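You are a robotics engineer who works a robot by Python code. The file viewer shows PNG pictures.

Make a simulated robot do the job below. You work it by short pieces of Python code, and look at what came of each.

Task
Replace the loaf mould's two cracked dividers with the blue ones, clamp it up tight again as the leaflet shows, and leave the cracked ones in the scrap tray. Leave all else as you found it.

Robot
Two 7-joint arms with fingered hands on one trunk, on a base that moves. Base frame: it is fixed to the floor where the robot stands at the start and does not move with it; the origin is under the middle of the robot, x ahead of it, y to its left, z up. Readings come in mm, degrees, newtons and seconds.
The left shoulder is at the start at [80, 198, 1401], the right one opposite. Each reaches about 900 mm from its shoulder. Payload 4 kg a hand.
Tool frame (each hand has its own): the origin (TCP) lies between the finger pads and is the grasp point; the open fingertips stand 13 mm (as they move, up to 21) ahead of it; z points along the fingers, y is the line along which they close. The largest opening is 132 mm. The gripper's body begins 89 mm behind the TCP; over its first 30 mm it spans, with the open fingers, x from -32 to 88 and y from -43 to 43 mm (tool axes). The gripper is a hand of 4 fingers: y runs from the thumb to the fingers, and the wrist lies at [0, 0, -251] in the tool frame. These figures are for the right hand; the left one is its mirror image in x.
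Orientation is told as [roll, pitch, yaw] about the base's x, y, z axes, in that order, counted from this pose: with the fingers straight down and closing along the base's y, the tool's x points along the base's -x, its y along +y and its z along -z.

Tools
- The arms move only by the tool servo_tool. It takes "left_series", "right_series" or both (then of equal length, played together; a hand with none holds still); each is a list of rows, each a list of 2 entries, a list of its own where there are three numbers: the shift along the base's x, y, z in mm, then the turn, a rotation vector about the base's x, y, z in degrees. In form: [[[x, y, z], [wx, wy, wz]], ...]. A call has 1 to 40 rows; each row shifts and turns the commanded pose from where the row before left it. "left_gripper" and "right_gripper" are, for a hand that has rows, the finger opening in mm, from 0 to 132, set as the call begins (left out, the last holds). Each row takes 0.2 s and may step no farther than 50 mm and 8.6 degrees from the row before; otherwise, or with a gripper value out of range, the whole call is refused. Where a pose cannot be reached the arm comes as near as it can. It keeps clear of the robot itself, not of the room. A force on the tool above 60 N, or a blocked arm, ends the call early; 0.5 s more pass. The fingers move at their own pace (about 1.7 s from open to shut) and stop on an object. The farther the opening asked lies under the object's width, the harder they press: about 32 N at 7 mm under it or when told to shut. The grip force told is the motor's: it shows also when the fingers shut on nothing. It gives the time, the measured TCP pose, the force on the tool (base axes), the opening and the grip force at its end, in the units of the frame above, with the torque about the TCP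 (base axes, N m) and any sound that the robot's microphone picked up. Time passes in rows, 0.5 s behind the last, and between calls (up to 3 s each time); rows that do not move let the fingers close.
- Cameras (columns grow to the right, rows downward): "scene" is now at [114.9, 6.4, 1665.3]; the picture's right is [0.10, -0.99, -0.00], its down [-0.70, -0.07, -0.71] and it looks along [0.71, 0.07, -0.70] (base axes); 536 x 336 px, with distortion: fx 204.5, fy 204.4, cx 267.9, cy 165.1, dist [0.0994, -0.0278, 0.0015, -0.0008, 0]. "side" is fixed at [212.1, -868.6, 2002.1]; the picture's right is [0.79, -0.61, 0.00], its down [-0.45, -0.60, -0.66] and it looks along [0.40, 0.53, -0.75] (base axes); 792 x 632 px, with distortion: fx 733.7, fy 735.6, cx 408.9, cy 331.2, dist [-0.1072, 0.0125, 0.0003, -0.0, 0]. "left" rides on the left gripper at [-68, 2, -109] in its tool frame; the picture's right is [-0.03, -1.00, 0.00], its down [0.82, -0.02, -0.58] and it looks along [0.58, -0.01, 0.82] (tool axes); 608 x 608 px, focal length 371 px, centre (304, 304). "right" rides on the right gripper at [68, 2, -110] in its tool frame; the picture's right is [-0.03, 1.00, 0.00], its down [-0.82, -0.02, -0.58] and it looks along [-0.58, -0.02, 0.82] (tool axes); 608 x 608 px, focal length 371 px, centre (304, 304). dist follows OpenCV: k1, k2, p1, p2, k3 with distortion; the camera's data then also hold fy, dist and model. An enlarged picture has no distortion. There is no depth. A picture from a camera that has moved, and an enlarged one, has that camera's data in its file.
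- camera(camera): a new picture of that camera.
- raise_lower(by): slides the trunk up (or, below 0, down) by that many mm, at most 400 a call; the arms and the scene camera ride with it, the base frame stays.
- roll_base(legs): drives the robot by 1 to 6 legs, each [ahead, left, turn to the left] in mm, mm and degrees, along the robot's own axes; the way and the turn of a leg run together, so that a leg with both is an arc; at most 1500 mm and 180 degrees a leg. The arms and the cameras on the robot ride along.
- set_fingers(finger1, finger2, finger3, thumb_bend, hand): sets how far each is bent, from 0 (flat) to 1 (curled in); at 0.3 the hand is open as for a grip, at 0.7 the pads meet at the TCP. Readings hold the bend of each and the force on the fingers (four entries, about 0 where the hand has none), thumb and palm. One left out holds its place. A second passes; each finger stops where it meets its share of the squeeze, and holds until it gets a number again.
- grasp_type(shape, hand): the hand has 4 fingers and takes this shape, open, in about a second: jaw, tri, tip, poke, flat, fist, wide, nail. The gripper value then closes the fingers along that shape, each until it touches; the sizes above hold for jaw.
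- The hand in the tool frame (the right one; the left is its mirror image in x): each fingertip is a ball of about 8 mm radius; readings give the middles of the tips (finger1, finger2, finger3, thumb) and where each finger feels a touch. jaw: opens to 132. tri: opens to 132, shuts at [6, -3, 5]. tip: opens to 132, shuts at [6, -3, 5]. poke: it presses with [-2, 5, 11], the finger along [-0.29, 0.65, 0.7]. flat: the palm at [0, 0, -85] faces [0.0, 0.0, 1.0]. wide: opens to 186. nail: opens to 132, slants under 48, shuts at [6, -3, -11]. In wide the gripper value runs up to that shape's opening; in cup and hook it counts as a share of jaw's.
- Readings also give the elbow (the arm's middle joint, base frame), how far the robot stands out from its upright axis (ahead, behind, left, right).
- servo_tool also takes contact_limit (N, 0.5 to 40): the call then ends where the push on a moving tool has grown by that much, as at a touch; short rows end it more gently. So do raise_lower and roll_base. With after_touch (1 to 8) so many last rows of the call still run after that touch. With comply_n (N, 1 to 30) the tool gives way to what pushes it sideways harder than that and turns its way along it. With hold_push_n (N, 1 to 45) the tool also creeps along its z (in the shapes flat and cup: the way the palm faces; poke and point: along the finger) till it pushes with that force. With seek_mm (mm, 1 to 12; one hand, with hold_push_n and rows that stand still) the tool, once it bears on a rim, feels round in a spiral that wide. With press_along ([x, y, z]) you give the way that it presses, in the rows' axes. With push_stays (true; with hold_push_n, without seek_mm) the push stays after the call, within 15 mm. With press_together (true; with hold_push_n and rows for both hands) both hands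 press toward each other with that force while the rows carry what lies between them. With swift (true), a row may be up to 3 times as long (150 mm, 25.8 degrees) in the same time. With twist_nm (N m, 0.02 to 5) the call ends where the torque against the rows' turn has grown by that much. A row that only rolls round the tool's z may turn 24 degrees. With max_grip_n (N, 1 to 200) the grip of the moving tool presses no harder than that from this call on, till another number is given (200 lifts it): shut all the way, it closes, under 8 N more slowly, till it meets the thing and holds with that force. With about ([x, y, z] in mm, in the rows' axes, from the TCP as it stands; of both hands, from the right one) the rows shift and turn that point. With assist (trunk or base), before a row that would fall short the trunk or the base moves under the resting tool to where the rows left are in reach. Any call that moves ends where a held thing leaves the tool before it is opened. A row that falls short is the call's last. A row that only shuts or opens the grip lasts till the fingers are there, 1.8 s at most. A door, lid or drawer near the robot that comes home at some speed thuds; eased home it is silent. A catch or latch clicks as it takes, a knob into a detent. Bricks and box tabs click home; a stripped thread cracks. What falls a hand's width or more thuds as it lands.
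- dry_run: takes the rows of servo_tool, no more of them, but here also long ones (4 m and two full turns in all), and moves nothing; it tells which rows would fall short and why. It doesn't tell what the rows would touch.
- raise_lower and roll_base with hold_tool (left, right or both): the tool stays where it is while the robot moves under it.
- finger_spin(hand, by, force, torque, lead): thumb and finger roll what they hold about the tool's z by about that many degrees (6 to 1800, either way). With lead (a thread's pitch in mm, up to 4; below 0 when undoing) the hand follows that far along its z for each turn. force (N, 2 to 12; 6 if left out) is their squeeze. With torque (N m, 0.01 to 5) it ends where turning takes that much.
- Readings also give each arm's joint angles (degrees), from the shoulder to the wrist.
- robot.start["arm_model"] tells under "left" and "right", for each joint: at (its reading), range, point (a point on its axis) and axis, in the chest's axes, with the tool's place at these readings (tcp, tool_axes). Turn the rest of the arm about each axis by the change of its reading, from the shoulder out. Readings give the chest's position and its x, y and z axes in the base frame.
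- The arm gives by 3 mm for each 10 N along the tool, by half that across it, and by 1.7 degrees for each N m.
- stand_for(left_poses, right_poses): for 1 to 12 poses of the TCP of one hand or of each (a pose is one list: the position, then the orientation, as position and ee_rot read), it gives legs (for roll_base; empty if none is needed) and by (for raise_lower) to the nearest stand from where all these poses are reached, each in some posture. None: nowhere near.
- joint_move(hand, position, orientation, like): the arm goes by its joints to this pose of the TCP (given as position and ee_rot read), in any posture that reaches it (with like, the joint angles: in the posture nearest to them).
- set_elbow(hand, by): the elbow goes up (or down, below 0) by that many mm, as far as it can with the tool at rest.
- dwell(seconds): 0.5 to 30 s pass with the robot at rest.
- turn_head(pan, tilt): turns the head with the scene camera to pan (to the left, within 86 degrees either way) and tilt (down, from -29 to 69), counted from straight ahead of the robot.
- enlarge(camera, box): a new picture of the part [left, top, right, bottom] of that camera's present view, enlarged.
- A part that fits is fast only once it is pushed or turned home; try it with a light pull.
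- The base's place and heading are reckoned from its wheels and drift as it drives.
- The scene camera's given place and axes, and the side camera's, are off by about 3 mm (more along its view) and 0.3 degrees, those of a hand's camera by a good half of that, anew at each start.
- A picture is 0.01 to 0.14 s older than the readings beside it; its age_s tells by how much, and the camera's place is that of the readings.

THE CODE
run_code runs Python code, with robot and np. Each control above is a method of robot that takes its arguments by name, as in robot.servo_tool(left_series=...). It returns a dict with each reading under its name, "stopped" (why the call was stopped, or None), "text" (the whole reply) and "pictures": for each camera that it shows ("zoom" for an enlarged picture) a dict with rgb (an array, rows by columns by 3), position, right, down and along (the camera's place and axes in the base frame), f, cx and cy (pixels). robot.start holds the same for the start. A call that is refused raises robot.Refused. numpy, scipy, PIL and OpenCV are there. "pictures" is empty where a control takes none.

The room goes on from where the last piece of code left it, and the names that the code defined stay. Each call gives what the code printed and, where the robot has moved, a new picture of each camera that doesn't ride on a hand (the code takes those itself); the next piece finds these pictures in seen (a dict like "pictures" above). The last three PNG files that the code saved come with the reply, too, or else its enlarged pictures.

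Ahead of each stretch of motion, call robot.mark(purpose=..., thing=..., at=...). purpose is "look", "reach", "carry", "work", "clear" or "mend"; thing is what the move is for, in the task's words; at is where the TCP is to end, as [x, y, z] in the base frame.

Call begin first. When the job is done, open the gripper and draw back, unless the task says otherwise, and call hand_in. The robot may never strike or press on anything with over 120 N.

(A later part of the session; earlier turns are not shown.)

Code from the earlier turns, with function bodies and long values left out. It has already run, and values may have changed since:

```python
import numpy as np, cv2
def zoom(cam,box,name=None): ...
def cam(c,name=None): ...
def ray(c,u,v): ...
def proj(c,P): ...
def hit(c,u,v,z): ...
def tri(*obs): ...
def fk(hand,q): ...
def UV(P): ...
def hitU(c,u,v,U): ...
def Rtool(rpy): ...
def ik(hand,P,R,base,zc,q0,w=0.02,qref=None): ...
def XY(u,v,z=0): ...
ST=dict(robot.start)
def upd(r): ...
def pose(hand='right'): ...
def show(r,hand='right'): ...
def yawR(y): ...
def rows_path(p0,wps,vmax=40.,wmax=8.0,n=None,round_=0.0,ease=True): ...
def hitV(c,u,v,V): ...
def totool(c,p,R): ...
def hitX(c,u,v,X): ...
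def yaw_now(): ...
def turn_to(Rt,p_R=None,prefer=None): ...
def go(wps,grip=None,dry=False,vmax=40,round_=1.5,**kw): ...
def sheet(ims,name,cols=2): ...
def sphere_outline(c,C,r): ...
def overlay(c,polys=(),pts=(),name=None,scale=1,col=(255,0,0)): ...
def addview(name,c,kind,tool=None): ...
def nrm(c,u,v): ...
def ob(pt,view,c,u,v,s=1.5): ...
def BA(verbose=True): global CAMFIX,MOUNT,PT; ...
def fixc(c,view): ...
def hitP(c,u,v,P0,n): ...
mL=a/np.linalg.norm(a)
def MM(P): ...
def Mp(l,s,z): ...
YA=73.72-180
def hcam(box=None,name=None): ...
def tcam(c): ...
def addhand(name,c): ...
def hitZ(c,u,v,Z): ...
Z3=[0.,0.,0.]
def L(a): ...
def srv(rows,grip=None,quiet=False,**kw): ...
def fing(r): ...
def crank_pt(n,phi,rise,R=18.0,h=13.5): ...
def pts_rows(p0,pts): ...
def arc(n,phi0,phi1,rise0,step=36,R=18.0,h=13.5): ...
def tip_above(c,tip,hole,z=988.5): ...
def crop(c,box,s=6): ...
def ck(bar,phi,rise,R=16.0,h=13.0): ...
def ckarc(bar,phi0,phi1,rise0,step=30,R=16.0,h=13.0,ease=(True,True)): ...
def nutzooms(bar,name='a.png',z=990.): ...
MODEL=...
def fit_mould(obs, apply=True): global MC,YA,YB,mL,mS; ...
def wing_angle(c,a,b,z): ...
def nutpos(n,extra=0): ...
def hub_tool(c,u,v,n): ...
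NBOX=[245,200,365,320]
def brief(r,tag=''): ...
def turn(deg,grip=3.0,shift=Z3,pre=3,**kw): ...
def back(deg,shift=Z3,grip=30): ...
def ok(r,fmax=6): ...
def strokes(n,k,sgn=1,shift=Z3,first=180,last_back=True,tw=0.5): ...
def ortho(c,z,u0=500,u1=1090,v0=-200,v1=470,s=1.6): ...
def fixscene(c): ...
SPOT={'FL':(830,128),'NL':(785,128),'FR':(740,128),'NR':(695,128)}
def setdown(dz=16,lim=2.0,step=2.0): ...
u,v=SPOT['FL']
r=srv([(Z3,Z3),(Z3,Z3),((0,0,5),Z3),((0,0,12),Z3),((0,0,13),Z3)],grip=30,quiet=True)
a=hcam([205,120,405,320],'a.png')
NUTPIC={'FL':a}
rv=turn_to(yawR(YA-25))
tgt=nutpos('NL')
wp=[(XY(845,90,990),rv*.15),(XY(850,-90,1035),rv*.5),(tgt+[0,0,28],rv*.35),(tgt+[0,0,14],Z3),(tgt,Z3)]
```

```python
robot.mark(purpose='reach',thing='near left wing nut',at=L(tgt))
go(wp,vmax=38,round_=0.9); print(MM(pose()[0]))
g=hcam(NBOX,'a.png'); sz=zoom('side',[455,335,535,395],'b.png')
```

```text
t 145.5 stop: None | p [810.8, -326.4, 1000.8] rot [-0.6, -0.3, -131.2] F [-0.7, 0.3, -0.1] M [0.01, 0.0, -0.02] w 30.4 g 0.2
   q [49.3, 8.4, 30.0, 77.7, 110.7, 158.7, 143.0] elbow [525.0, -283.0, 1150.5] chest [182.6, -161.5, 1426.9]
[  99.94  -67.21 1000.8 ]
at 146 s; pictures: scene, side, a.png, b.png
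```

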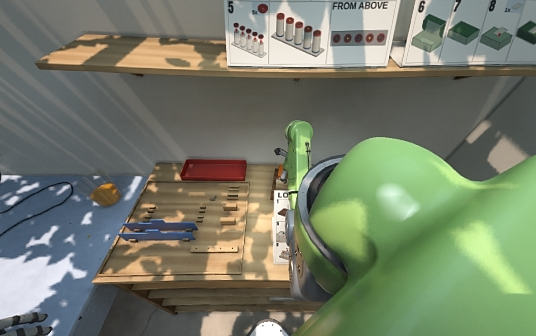

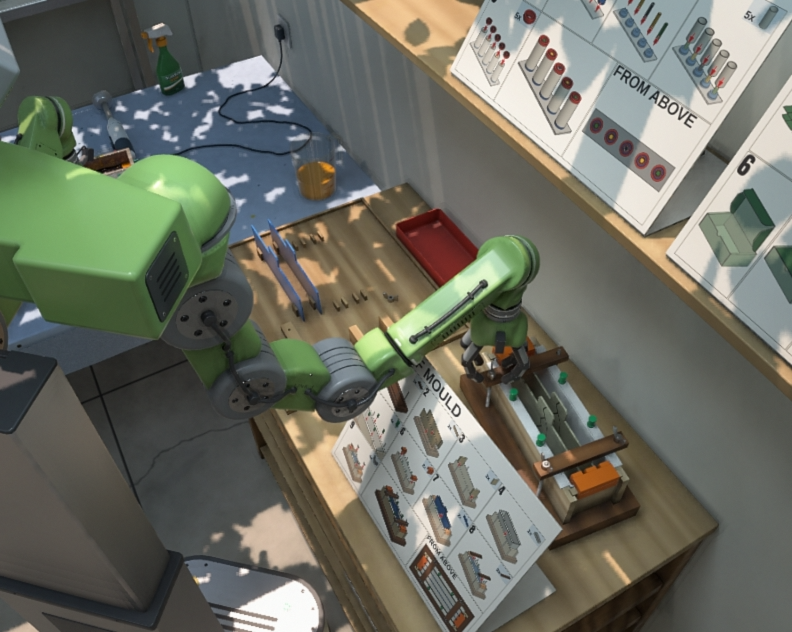

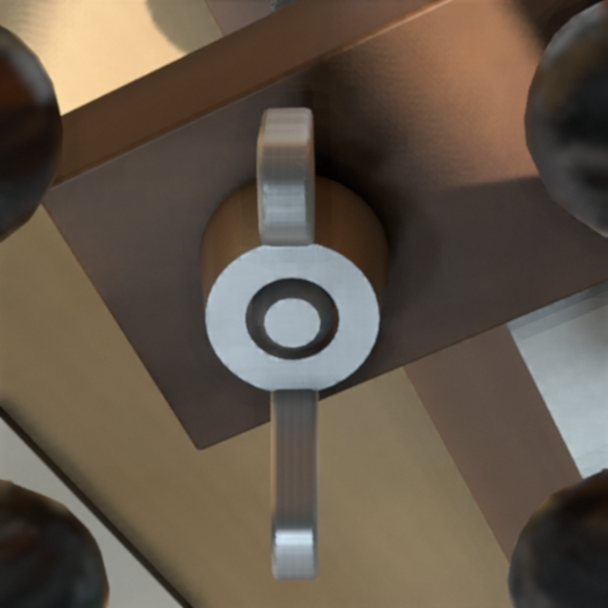

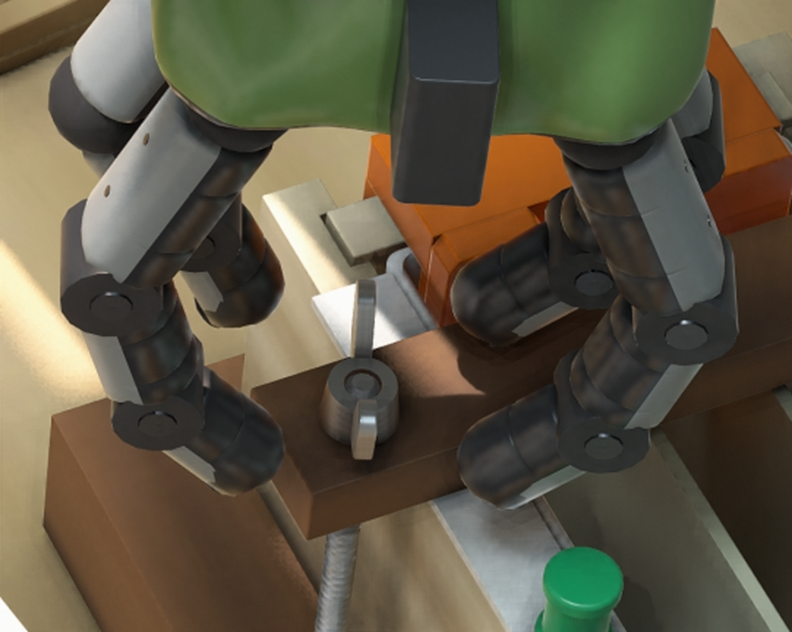

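```python
HG=18.0
def centre(u,v,dz=0):
    R=pose()[1]; return R@np.array([((342+ (19-HG)*7.1 if False else 342)-v)/12.3,(u-301)/14.2,0])+np.array([0,0,dz])
def level():
    R=pose()[1]; ax=np.cross(R[:,2],[0,0,-1.]); return np.degrees(ax)
def turn(deg,grip=3.0,shift=Z3,pre=3,rot=Z3,**kw):
    n=int(np.ceil(abs(deg)/23.5))
    rows=[(shift,rot)]+[(Z3,Z3)]*(pre-1)+[(Z3,(0,0,deg/n))]*n
    r=srv(rows,grip=grip,quiet=True,**kw); brief(r,'turn'); return r
def undo(n,degs,shift):
    ims=[]; good=True
    for i,d in enumerate(degs):
        r=turn(d,shift=shift if i==0 else Z3,twist_nm=.5)
        if i in(0,len(degs)-1): ims.append(hcam(NBOX)['rgb'])
        if not ok(r): good=False; break
        if i<len(degs)-1:
            r=back(-180,shift=(0,0,.5))
            if i in (0,len(degs)-2): ims.append(hcam(NBOX)['rgb'])
            if not ok(r): good=False; break
    sheet(ims,'a.png'); return good
robot.mark(purpose='work',thing='near left wing nut',at=L(nutpos('NL')))
good=undo('NL',[205,180,180,180,180,205],centre(293,317,-0.7)); print(good,ST['right_ee_rot'])
sz=zoom('side',[455,335,535,395],'b.png')
```

```text
turn t 148.5 stop None [100.79 -68.6  999.  ] yaw 74.1 F [-2.2, -3.1, -0.4] Mz -0.04 w 7.7 ff [7.6, 6.0, 6.9, 5.0] y [6.8, 7.6, -8.4, -7.1] []
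back t 152.4 stop None [ 102.4   -66.98 1000.5 ] yaw -106.4 F [0.6, 0.3, 1.3] Mz -0.01 w 30.2 ff [0.0, 0.0, 0.0, 0.0] y [23.1, 23.2, -23.1, -22.8] []
turn t 156.1 stop None [ 102.41  -67.29 1000.5 ] yaw 74.2 F [0.3, 0.4, 0.3] Mz -0.01 w 3.4 ff [1.2, 0.0, 1.4, 0.0] y [9.5, 10.7, -8.1, -9.2] []
back t 159.0 stop None [ 102.51  -68.78 1001.  ] yaw -106.4 F [0.3, -0.1, -0.4] Mz 0.01 w 30.5 ff [0.0, 0.0, 0.0, 0.0] y [24.4, 22.9, -23.3, -22.4] []
turn t 162.6 stop None [ 102.4   -68.43 1001.2 ] yaw 74.1 F [0.6, 0.3, 0.6] Mz -0.02 w 2.8 ff [1.1, 0.0, 1.4, 0.0] y [9.6, 9.9, -8.2, -9.1] []
back t 165.7 stop None [ 102.68  -69.25 1002.3 ] yaw -106.2 F [-1.0, -0.1, 0.5] Mz 0.03 w 29.9 ff [0.1, 0.1, 0.0, 0.0] y [22.8, 23.2, -22.5, -22.4] []
turn t 169.2 stop None [ 101.88  -66.62 1002.1 ] yaw 74.0 F [0.4, -0.2, 0.6] Mz -0.02 w 2.9 ff [1.1, 0.1, 1.1, 0.1] y [10.2, 9.6, -8.4, -8.5] []
back t 172.0 stop None [ 101.64  -67.07 1001.  ] yaw -106.4 F [-0.2, -0.1, -0.2] Mz -0.04 w 29.9 ff [0.0, 0.0, 0.0, 0.0] y [22.8, 22.3, -22.9, -22.2] []
turn t 175.5 stop None [ 102.85  -67.21 1002.  ] yaw 74.1 F [-0.4, -0.9, -0.2] Mz -0.03 w 2.2 ff [1.1, 0.0, 1.2, 0.1] y [9.4, 9.3, -9.0, -10.2] []
back t 178.5 stop None [ 103.1  -67.8 1001.9] yaw -106.6 F [-0.8, 0.1, -0.1] Mz 0.02 w 29.5 ff [0.0, 0.0, 0.0, 0.1] y [23.7, 22.9, -23.2, -22.7] []
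turn t 182.3 stop None [ 103.51  -67.82 1002.1 ] yaw 98.9 F [-0.4, -0.7, 0.2] Mz 0.02 w 2.4 ff [0.3, 0.1, 0.1, 0.2] y [8.4, 10.0, -8.7, -10.3] []
True [-0.4, -0.6, 98.9]
at 182 s; pictures: scene, side, a.png, b.png
```

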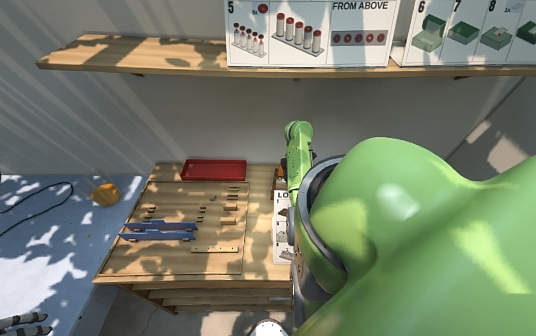

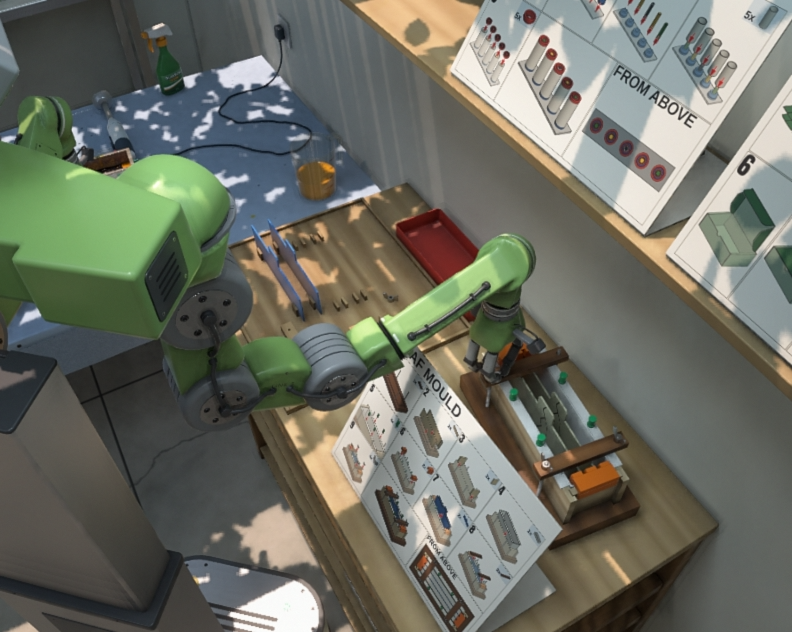

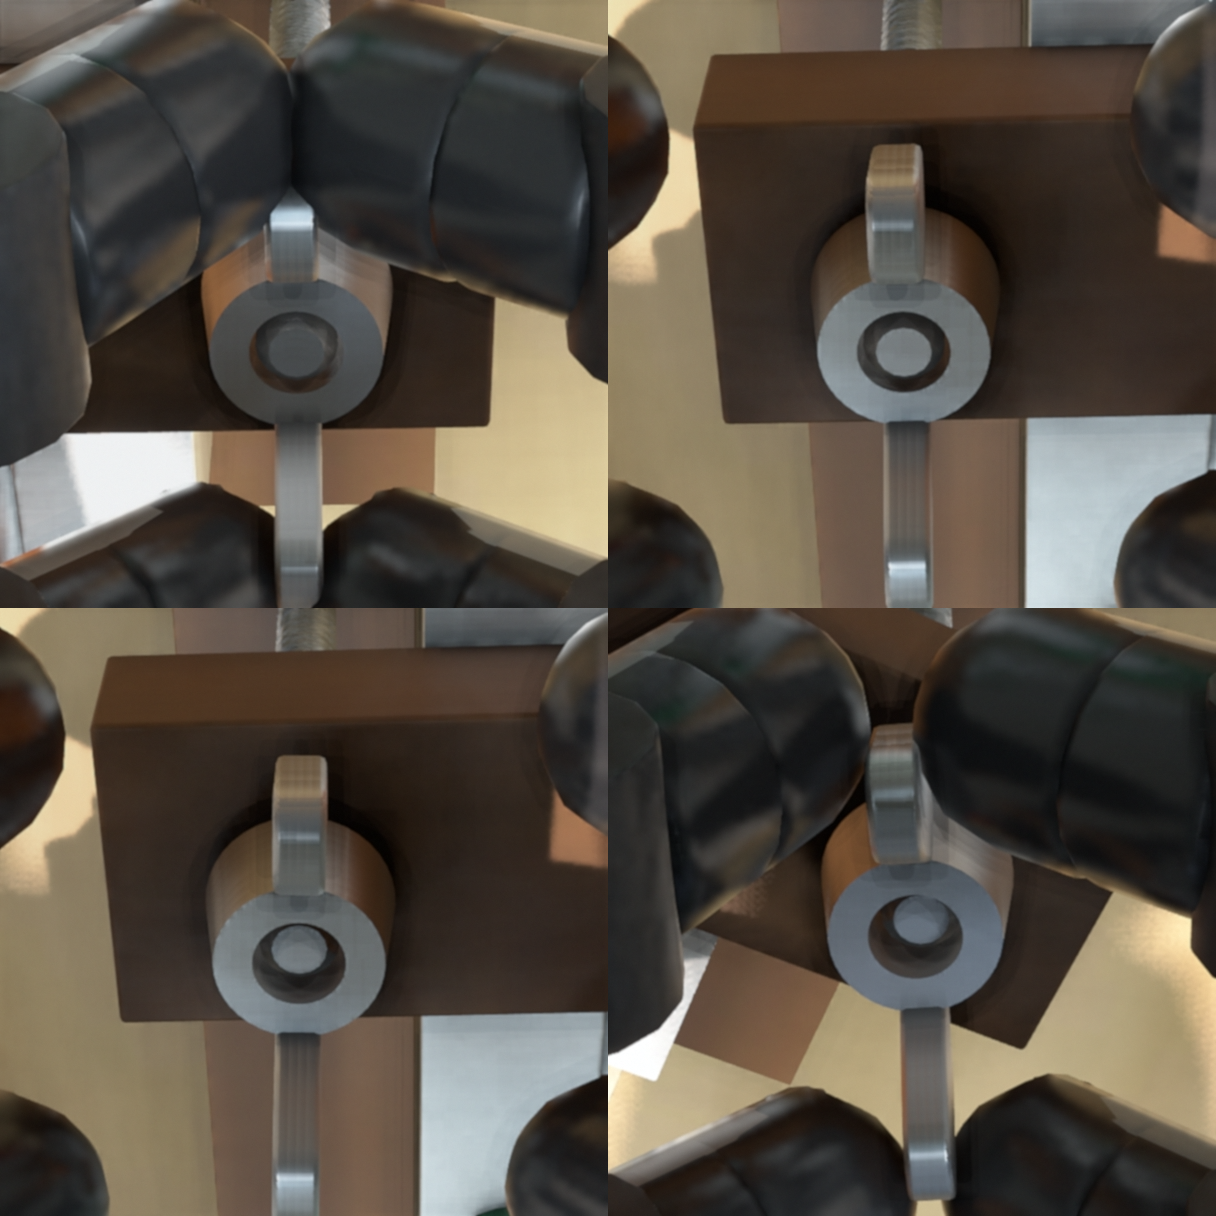

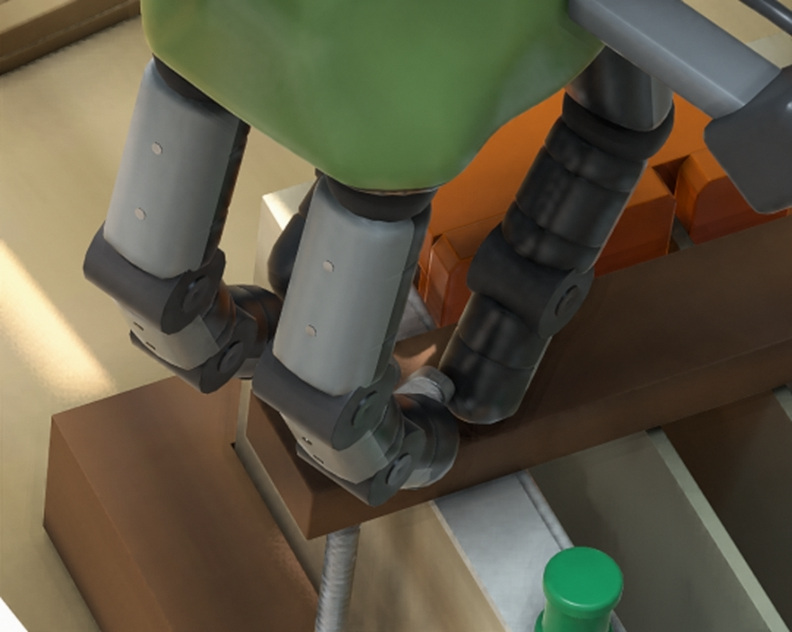

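```python
robot.mark(purpose='carry',thing='near left wing nut',at=L(XY(785,128,875)))
r=srv([(Z3,level())]+[(Z3,Z3)]*3,grip=0,max_grip_n=5,quiet=True); brief(r); print(r['right_grasp_force'])
a=hcam(NBOX)
if min(r['right_finger forces'][i] for i in (0,1,2,4))>0.3:
    r=srv([((0,0,2),Z3),((0,0,4),Z3),((0,0,5),Z3),((0,0,5),Z3)],quiet=True,contact_limit=4); brief(r)
b=hcam(NBOX)
sheet([a['rgb'],b['rgb']],'a.png')
```

```text
t 183.5 stop None [ 103.34  -67.67 1002.4 ] yaw 98.8 F [-0.9, -0.1, -0.1] Mz -0.01 w 0.4 ff [2.7, 2.4, 1.9, 2.7] y [8.1, 7.1, -6.7, -7.8] []
3.3
 t 184.7 stop None [ 102.05  -67.82 1019.6 ] yaw 98.8 F [-0.1, -0.1, -0.1] Mz -0.01 w 0.2 ff [2.7, 2.4, 2.1, 2.9] y [8.1, 7.1, -6.7, -7.7] []
at 185 s; pictures: scene, side, a.png
```

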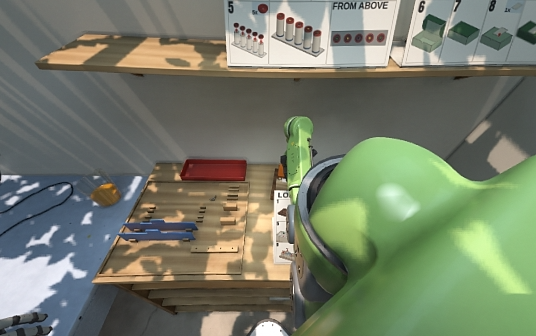

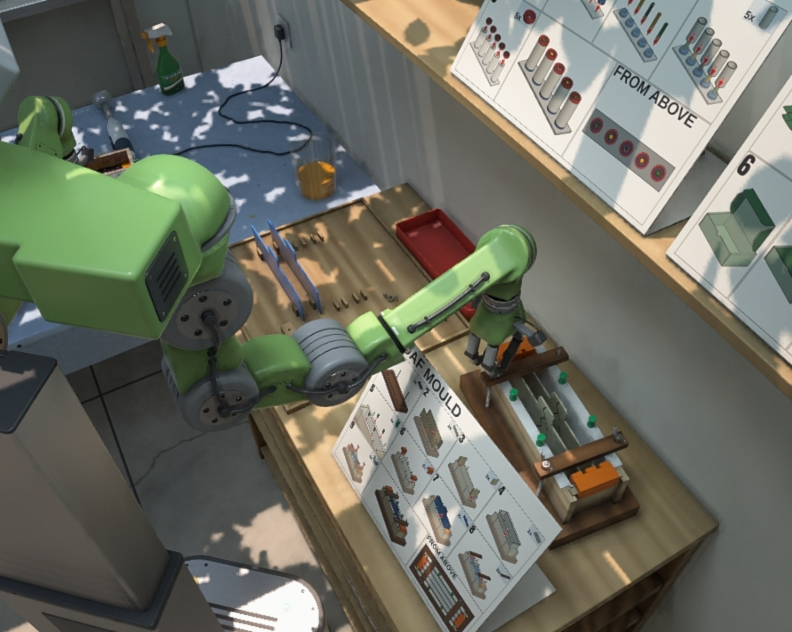

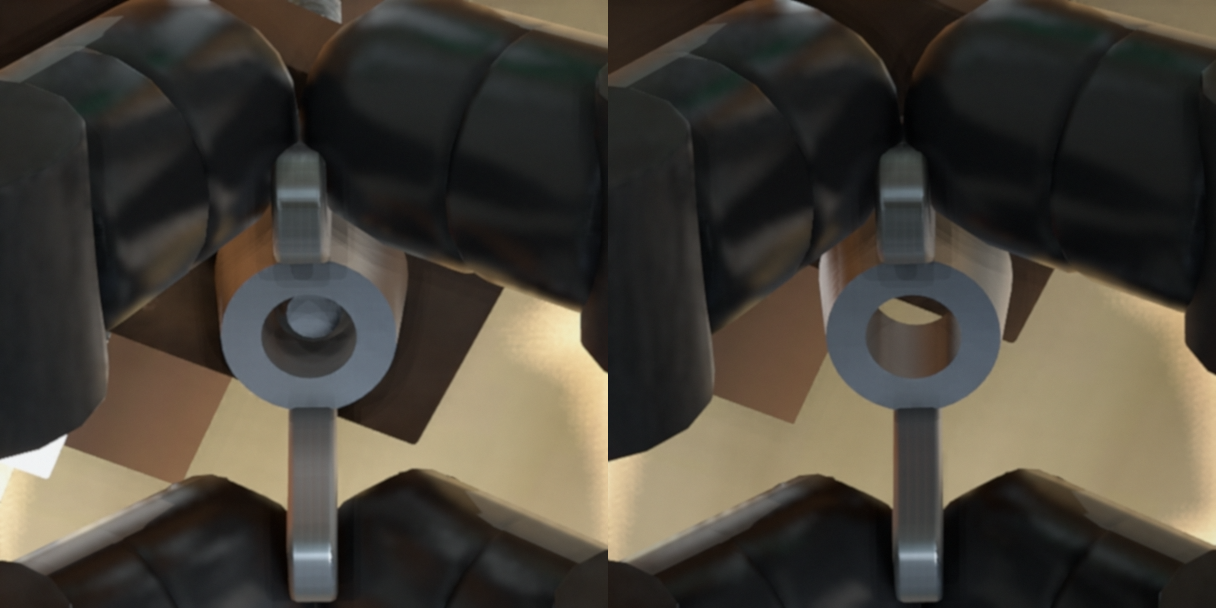

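```python
def place_nut(n,via,thing):
    u,v=SPOT[n]; rv=turn_to(yawR(82.4))
    k=len(via)
    wp=[(p,rv/k) for p in via]+[(XY(u,v,925),Z3),(XY(u,v,884),Z3)]
    if not go(wp,dry=True): return False
    robot.mark(purpose='carry',thing=thing,at=L(XY(u,v,875)))
    go(wp,vmax=38,round_=1.0); a=hcam(NBOX)
    if ST['stopped'] is not None: return False
    r=setdown(12,lim=1.5,step=1.5); b=hcam(NBOX)
    robot.mark(purpose='clear',thing=thing,at=L(pose()[0]+[0,0,30]))
    r=srv([(Z3,Z3),(Z3,Z3),((0,0,5),Z3),((0,0,12),Z3),((0,0,13),Z3)],grip=30,max_grip_n=10,quiet=True); brief(r)
    c=hcam([205,120,405,320]); NUTPIC[n]=c
    sheet([a['rgb'],b['rgb'],c['rgb']],'a.png',3); return True
place_nut('NL',[XY(840,-90,1024),XY(800,80,975)],'near left wing nut')
```

```text
every row is in reach
t 188.3 stop: None | p [794.5, 22.2, 883.5] rot [0.2, 0.3, 82.4] F [-0.9, 0.6, -0.4] M [0.0, -0.01, 0.08] w 0.5 g 3.8
   q [7.1, 23.5, 16.4, 52.0, 143.3, 112.3, 4.3] elbow [537.3, -149.6, 1162.4] chest [182.2, -159.4, 1421.8]
down t 190.7 stop stopped in row 8 (right hand): the force on the tool changed by as much as was asked; the commanded pose now lies on the row's line, as far along as the tool got [ 431.37 -178.23  873.3 ] yaw 82.4 F [0.1, -0.1, 0.2] Mz -0.03 w 0.5 ff [2.8, 1.9, 2.1, 3.0] y [8.1, 6.9, -6.7, -7.9] []
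[785.6  127.82 873.3 ]
 t 193.2 stop None [ 432.41 -178.22  902.3 ] yaw 82.4 F [0.2, 0.1, 0.5] Mz 0.01 w 30.4 ff [0.0, 0.1, 0.0, 0.1] y [23.6, 22.7, -21.9, -22.9] []
at 193 s; pictures: scene, side, a.png
```

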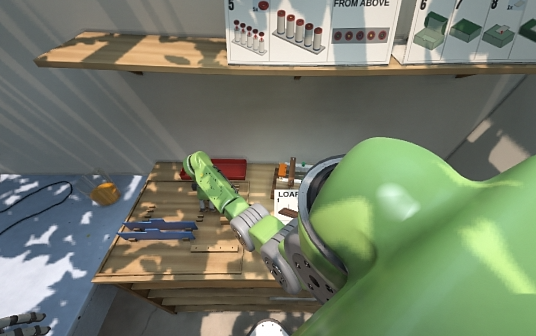

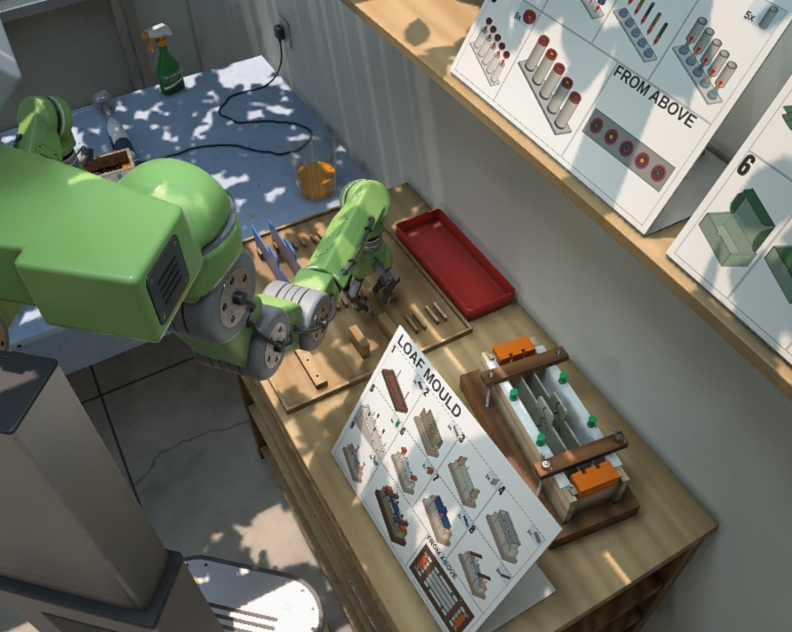

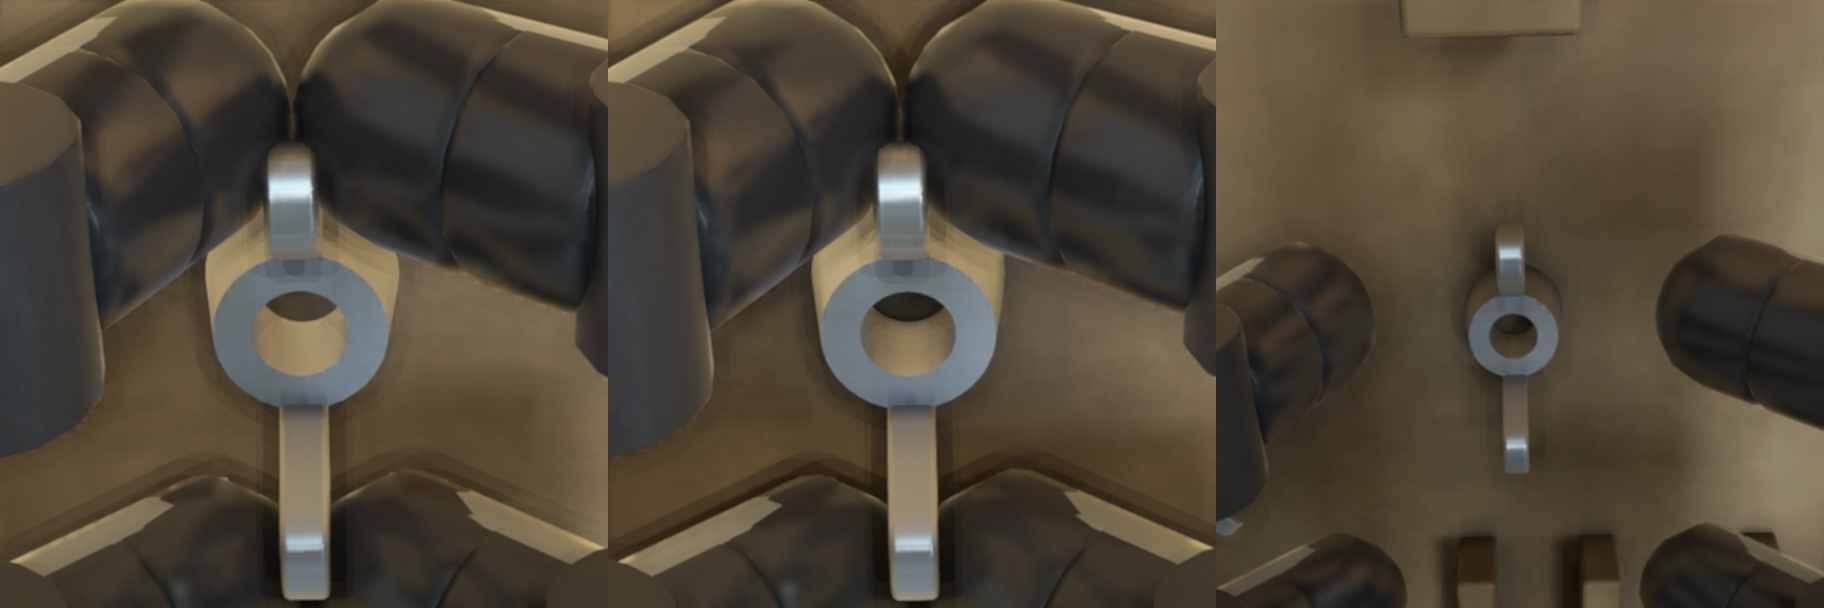

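```python
MODEL.update({'FL':(101.3,68.0,991.3),'NL':(101.5,-67.6,991.3),'FR':(-96.8,67.8,991.3),'NR':(-96.8,-67.6,991.3)})
def yaw_split(y1,fr):
    """turn from present yaw to y1 (unwrapped, as given), levelling in the first leg"""
    y0=yaw_now(); return [np.array([0,0,(y1-y0)*f])+(level() if i==0 else 0) for i,f in enumerate(fr)]
tgt=nutpos('FR'); T_=yaw_split(YA,[.12,.3,.35,.23,0,0])
wp=list(zip([XY(800,90,985),XY(870,-90,1032),XY(915,-280,1035),tgt+[0,0,28]+6*mL,tgt+[0,0,14],tgt],T_))
if go(wp,dry=True):
    robot.mark(purpose='reach',thing='far right wing nut',at=L(tgt))
    go(wp,vmax=38,round_=0.8); print(MM(pose()[0]))
    g=hcam(NBOX,'a.png'); sz=zoom('side',[580,400,660,460],'b.png')
```

```text
every row is in reach
t 199.7 stop: None | p [883.7, -554.3, 1000.0] rot [0.1, 0.1, -106.0] F [0.4, -0.3, 0.3] M [0.01, 0.0, 0.03] w 30.5 g 0.1
   q [70.5, 52.9, -3.7, 50.4, 137.2, 123.5, 123.1] elbow [613.8, -400.0, 1237.9] chest [184.1, -161.6, 1422.3]
[ -98.98   65.78 1000.  ]
at 200 s; pictures: scene, side, a.png, b.png
```

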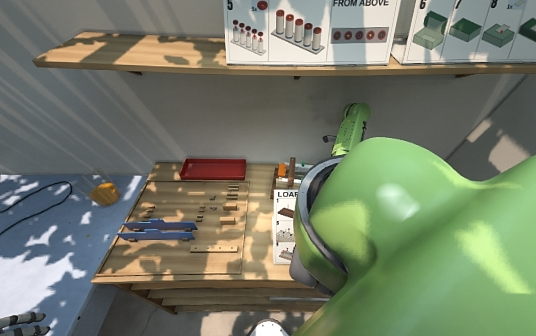

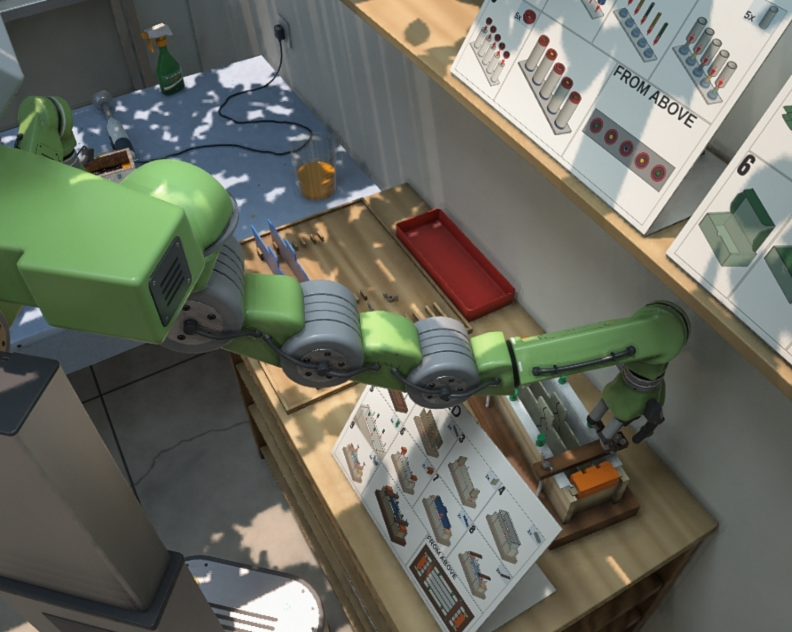

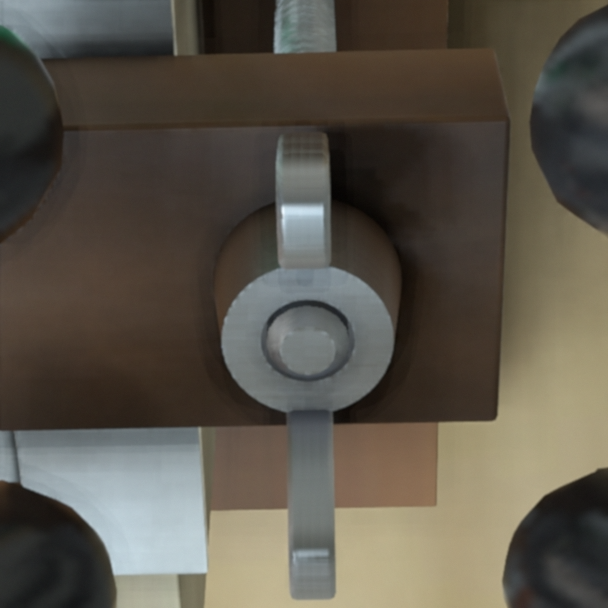

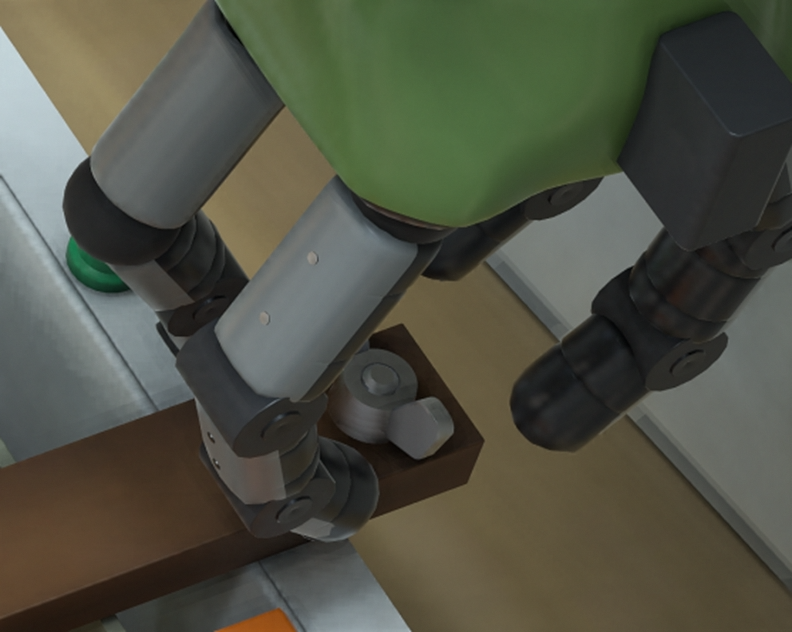

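```python
robot.mark(purpose='work',thing='far right wing nut',at=L(tgt))
ims=[]
r=srv([(centre(308,339,-.5),Z3),(Z3,Z3),(Z3,Z3),(Z3,Z3),(Z3,(0,0,4)),(Z3,(0,0,4))],grip=3,quiet=True,twist_nm=.5); brief(r); ims.append(hcam(NBOX)['rgb']); print(r['right_moment'])
r=srv([(Z3,(0,0,4)),(Z3,(0,0,4))],quiet=True,twist_nm=.5); brief(r); ims.append(hcam(NBOX)['rgb']); print(r['right_moment'])
sheet(ims,'a.png')
```

```text
t 203.2 stop None [-97.67  67.07 998.9 ] yaw -98.2 F [0.1, -1.1, -0.6] Mz -0.1 w 4.7 ff [5.3, 4.4, 6.1, 3.4] y [7.2, 6.1, -9.7, -6.2] []
[-0.07, 0.02, -0.1]
 t 204.1 stop None [-97.57  67.04 999.3 ] yaw -90.1 F [-1.0, -1.3, -0.6] Mz -0.07 w 4.4 ff [3.2, 2.3, 4.7, 2.0] y [7.2, 6.8, -9.7, -7.2] []
[-0.01, 0.02, -0.07]
at 204 s; pictures: scene, side, a.png
```

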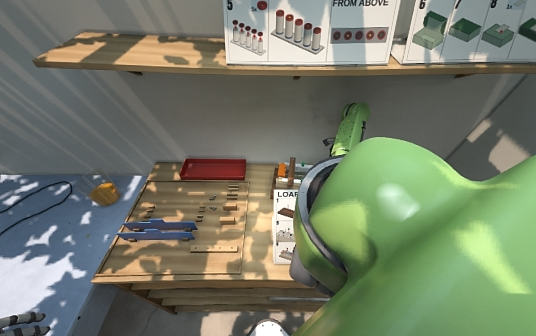

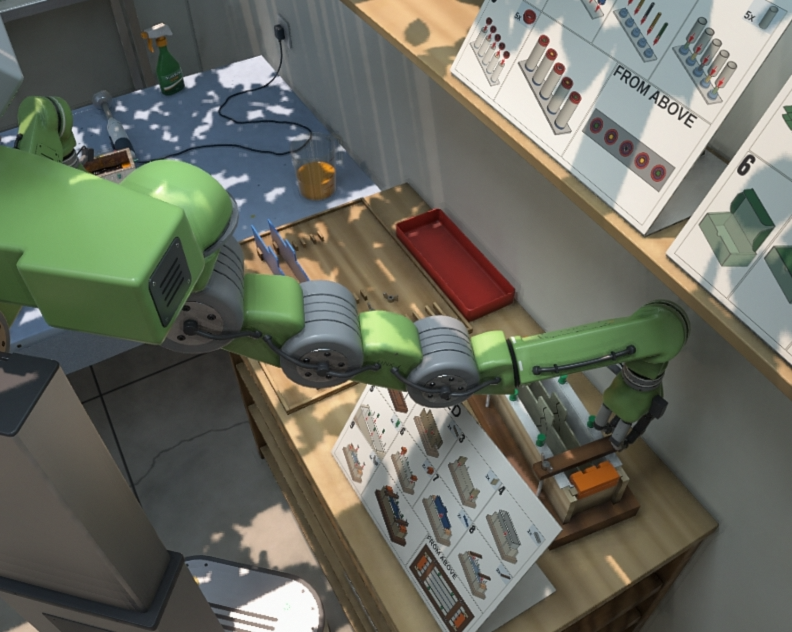

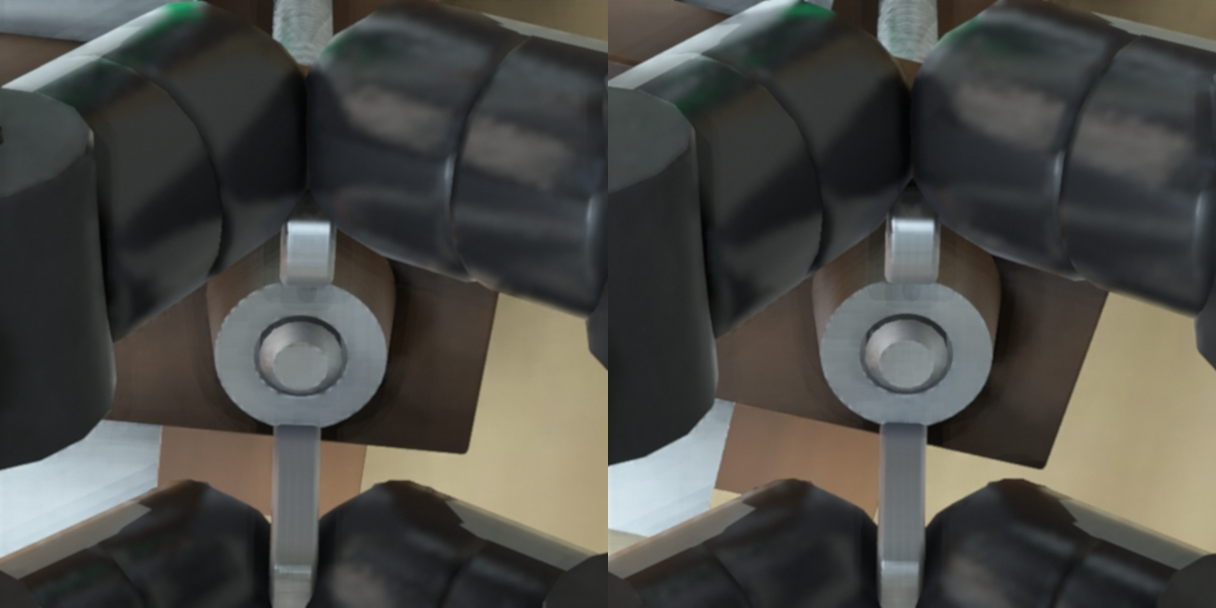

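```python
def undo(n,degs,shift,pre0=3):
    ims=[]; good=True
    for i,d in enumerate(degs):
        r=turn(d,shift=shift if i==0 else Z3,twist_nm=.5,pre=pre0 if i==0 else 3)
        if i in(0,len(degs)-1): ims.append(hcam(NBOX)['rgb'])
        if not ok(r): good=False; break
        if i<len(degs)-1:
            r=back(-180,shift=(0,0,.5))
            if i in (0,len(degs)-2): ims.append(hcam(NBOX)['rgb'])
            if not ok(r): good=False; break
    return good,ims
def liftnut(thing,n):
    robot.mark(purpose='carry',thing=thing,at=L(XY(*SPOT[n],875)))
    r=srv([(Z3,Z3)]*4,grip=0,max_grip_n=5,quiet=True); brief(r)
    a=hcam(NBOX)
    if min(r['right_finger forces'][i] for i in (0,1,2,4))>0.3:
        r=srv([((0,0,2),Z3),((0,0,4),Z3),((0,0,5),Z3),((0,0,5),Z3)],quiet=True,contact_limit=4); brief(r)
    return [a['rgb'],hcam(NBOX)['rgb']]
good,ims=undo('FR',[164]+[180]*6+[205],Z3,pre0=1)
if good: ims+=liftnut('far right wing nut','FR')
sheet(ims,'a.png',3)
```

```text
turn t 206.2 stop None [-97.34  67.49 999.9 ] yaw 73.9 F [-0.2, -5.2, 0.2] Mz -0.02 w 4.3 ff [3.5, 2.9, 4.5, 3.1] y [7.2, 6.8, -7.8, -6.8] []
back t 210.6 stop None [-97.72  67.6  999.4 ] yaw -106.3 F [0.3, -0.4, 0.7] Mz -0.02 w 29.6 ff [0.0, 0.0, 0.1, 0.1] y [22.0, 23.3, -23.5, -23.1] []
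turn t 214.1 stop None [-97.57  67.77 999.6 ] yaw 74.0 F [0.2, -1.2, -0.6] Mz -0.02 w 2.7 ff [0.6, 0.0, 1.4, 0.0] y [9.4, 10.2, -8.3, -9.2] []
back t 217.0 stop None [ -97.86   67.12 1002.4 ] yaw -106.0 F [0.1, 0.4, -0.3] Mz 0.01 w 29.3 ff [0.0, 0.1, 0.0, 0.0] y [23.2, 23.0, -23.2, -22.1] []
turn t 220.6 stop None [ -97.83   67.22 1002.  ] yaw 74.0 F [1.3, -0.2, 1.1] Mz -0.01 w 3.4 ff [0.7, 0.0, 1.4, 0.0] y [9.4, 9.5, -9.0, -10.0] []
back t 223.6 stop None [ -97.97   66.74 1002.8 ] yaw -106.2 F [-0.6, 0.2, 0.1] Mz 0.0 w 30.3 ff [0.1, 0.0, 0.0, 0.1] y [23.5, 24.0, -23.0, -23.7] []
turn t 227.6 stop None [ -97.93   67.25 1002.8 ] yaw 73.9 F [1.3, -0.6, -0.2] Mz -0.06 w 3.1 ff [0.7, 0.1, 1.3, 0.0] y [8.6, 9.2, -9.0, -9.9] []
back t 230.5 stop None [ -98.59   67.85 1000.7 ] yaw -106.0 F [-0.6, -0.6, 0.3] Mz 0.0 w 30.6 ff [0.0, 0.0, 0.1, 0.0] y [22.9, 22.9, -22.6, -23.0] []
turn t 234.0 stop None [ -97.56   67.45 1000.3 ] yaw 74.3 F [1.0, 0.9, -0.6] Mz -0.02 w 2.4 ff [0.9, 0.0, 1.4, 0.1] y [8.9, 10.2, -7.9, -8.7] []
back t 237.2 stop None [ -97.56   66.72 1001.5 ] yaw -106.0 F [-0.5, 0.4, 0.9] Mz -0.03 w 29.5 ff [0.0, 0.0, 0.0, 0.0] y [22.8, 22.1, -22.8, -22.2] []
turn t 240.6 stop None [ -98.03   66.55 1001.8 ] yaw 74.1 F [0.2, 0.2, -1.0] Mz -0.04 w 2.9 ff [0.9, 0.1, 1.7, 0.1] y [9.7, 9.2, -9.3, -9.0] []
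back t 243.6 stop None [ -97.89   67.76 1002.8 ] yaw -106.0 F [0.8, -0.1, 1.0] Mz -0.06 w 30.1 ff [0.0, 0.0, 0.0, 0.0] y [23.8, 22.9, -23.5, -22.7] []
turn t 247.1 stop None [ -97.04   67.09 1000.8 ] yaw 74.2 F [0.8, 0.8, -0.1] Mz -0.05 w 3.0 ff [0.9, 0.0, 1.5, 0.1] y [9.0, 10.3, -8.4, -10.4] []
back t 249.9 stop None [ -98.25   67.96 1002.4 ] yaw -105.9 F [0.0, 0.1, 0.1] Mz 0.01 w 30.1 ff [0.0, 0.0, 0.1, 0.0] y [23.5, 23.3, -23.0, -22.9] []
turn t 252.3 stop stopped in row 5 (right hand): the held thing left the tool; the commanded pose is now the measured one [ -99.36   66.62 1003.1 ] yaw -104.9 F [0.0, 0.3, 0.4] Mz -0.02 w 2.6 ff [0.0, 0.3, 0.0, 0.0] y [10.3, 10.7, -9.5, -10.5] []
at 252 s; pictures: scene, side, a.png
```

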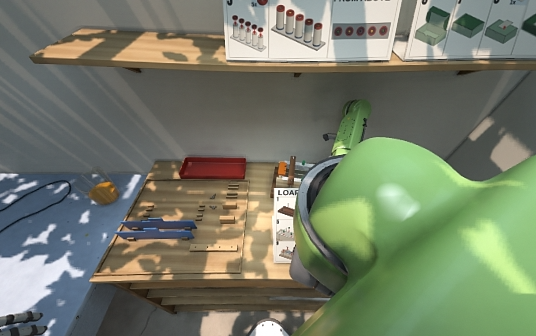

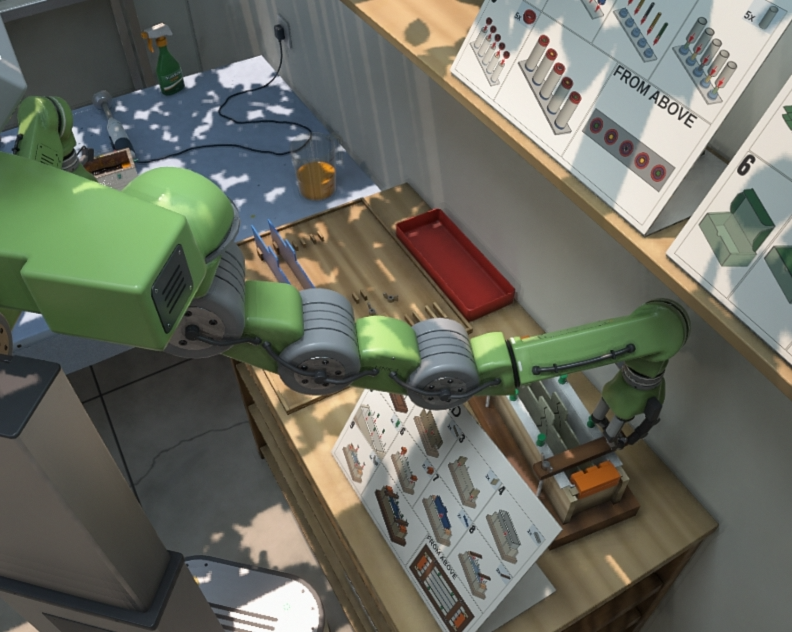

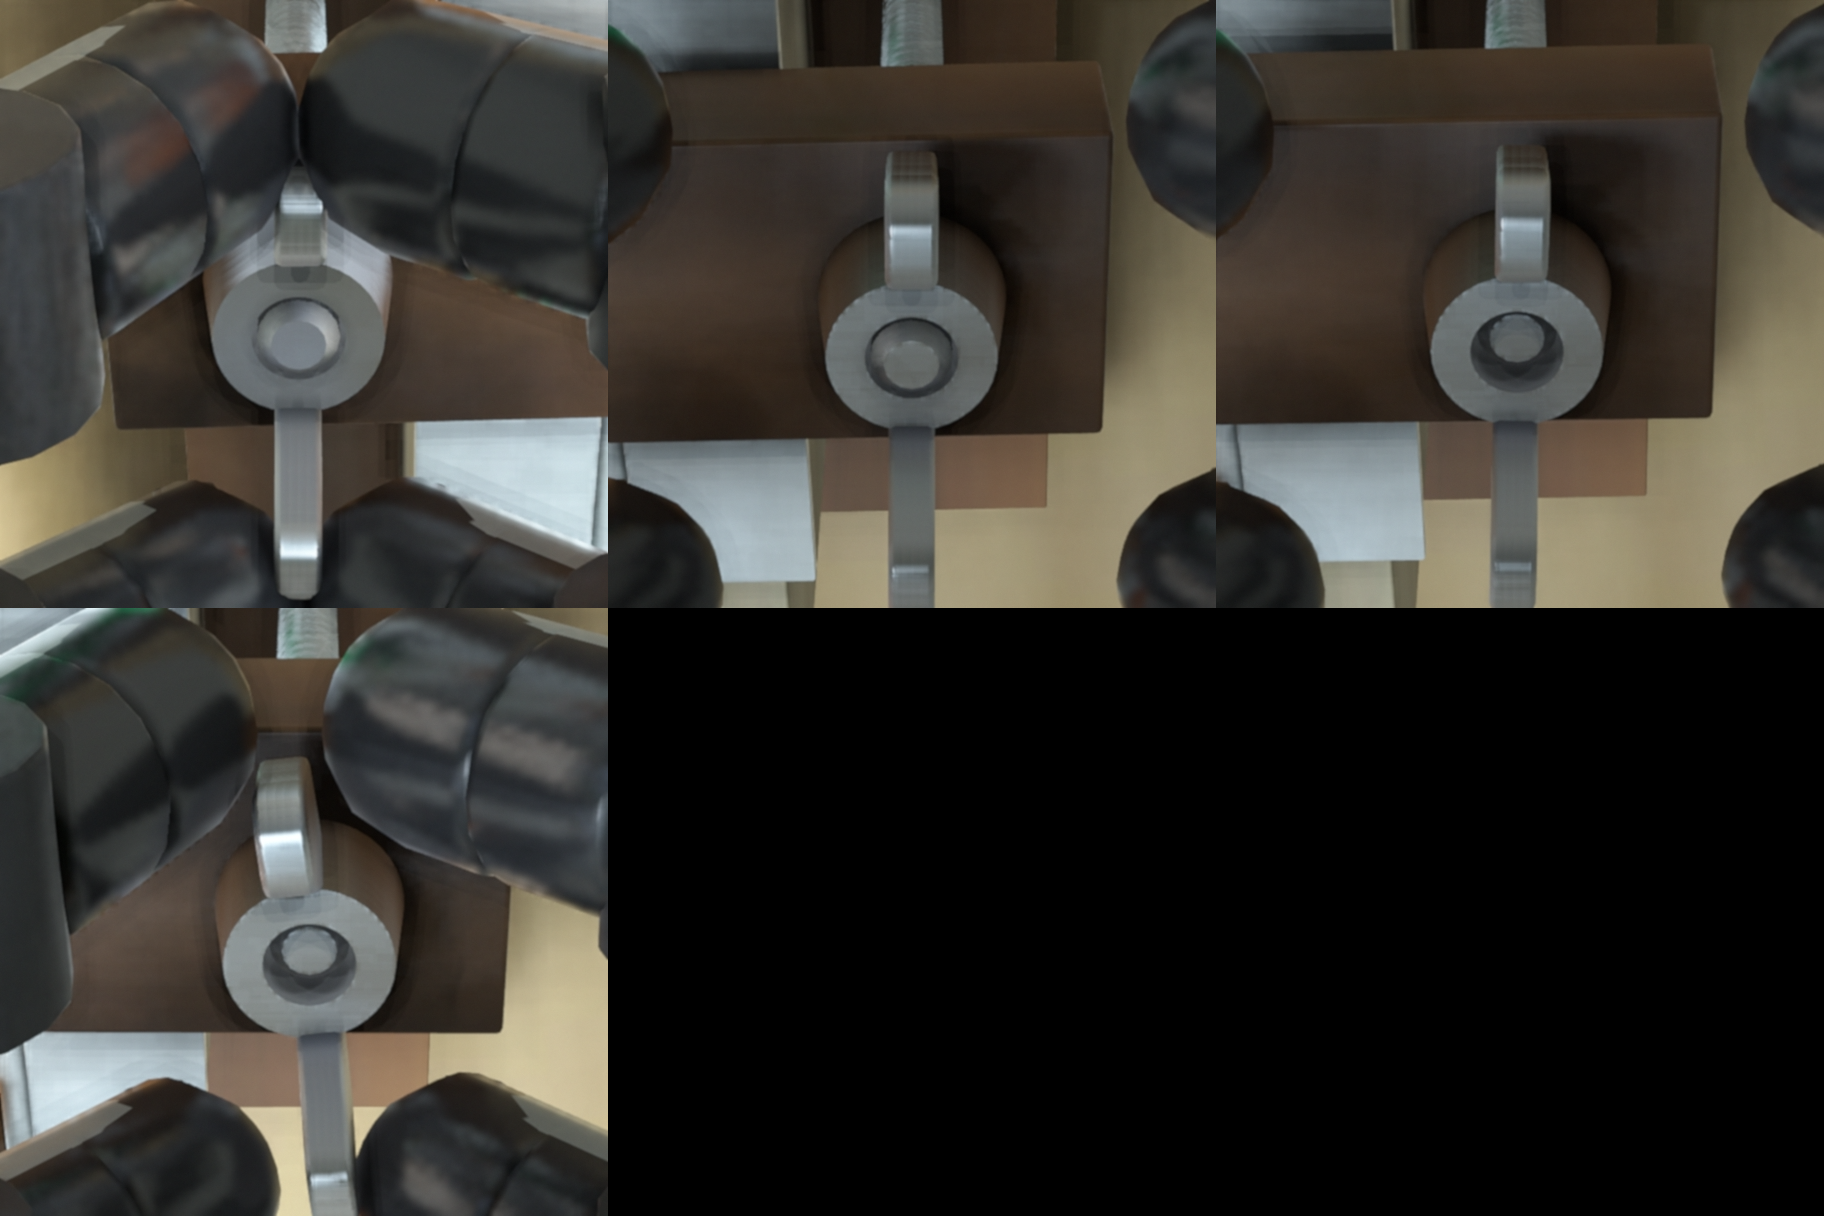

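```python
robot.mark(purpose='work',thing='far right wing nut',at=L(pose()[0]))
R=pose()[1]
r=turn(204,grip=None,shift=R@np.array([-.5,.6,0]),pre=1,twist_nm=.5); ims=[hcam(NBOX)['rgb']]
if ok(r): ims+=liftnut('far right wing nut','FR')
sheet(ims,'a.png',3)
```

```text
turn t 254.8 stop None [ -98.27   69.32 1003.8 ] yaw 99.6 F [-0.2, 0.0, 0.5] Mz 0.02 w 1.6 ff [0.4, 0.7, 0.4, 0.3] y [7.9, 9.8, -7.2, -10.5] []
 t 255.9 stop None [ -98.77   68.32 1002.9 ] yaw 99.4 F [0.7, -0.1, -0.5] Mz 0.0 w 0.0 ff [3.6, 2.4, 2.4, 3.6] y [7.9, 8.3, -5.4, -8.0] []
 t 257.1 stop None [ -99.25   67.73 1018.5 ] yaw 99.4 F [0.0, 0.2, -0.7] Mz 0.01 w 0.0 ff [3.4, 2.0, 2.2, 3.5] y [7.9, 9.4, -5.4, -8.0] []
at 257 s; pictures: scene, side, a.png
```

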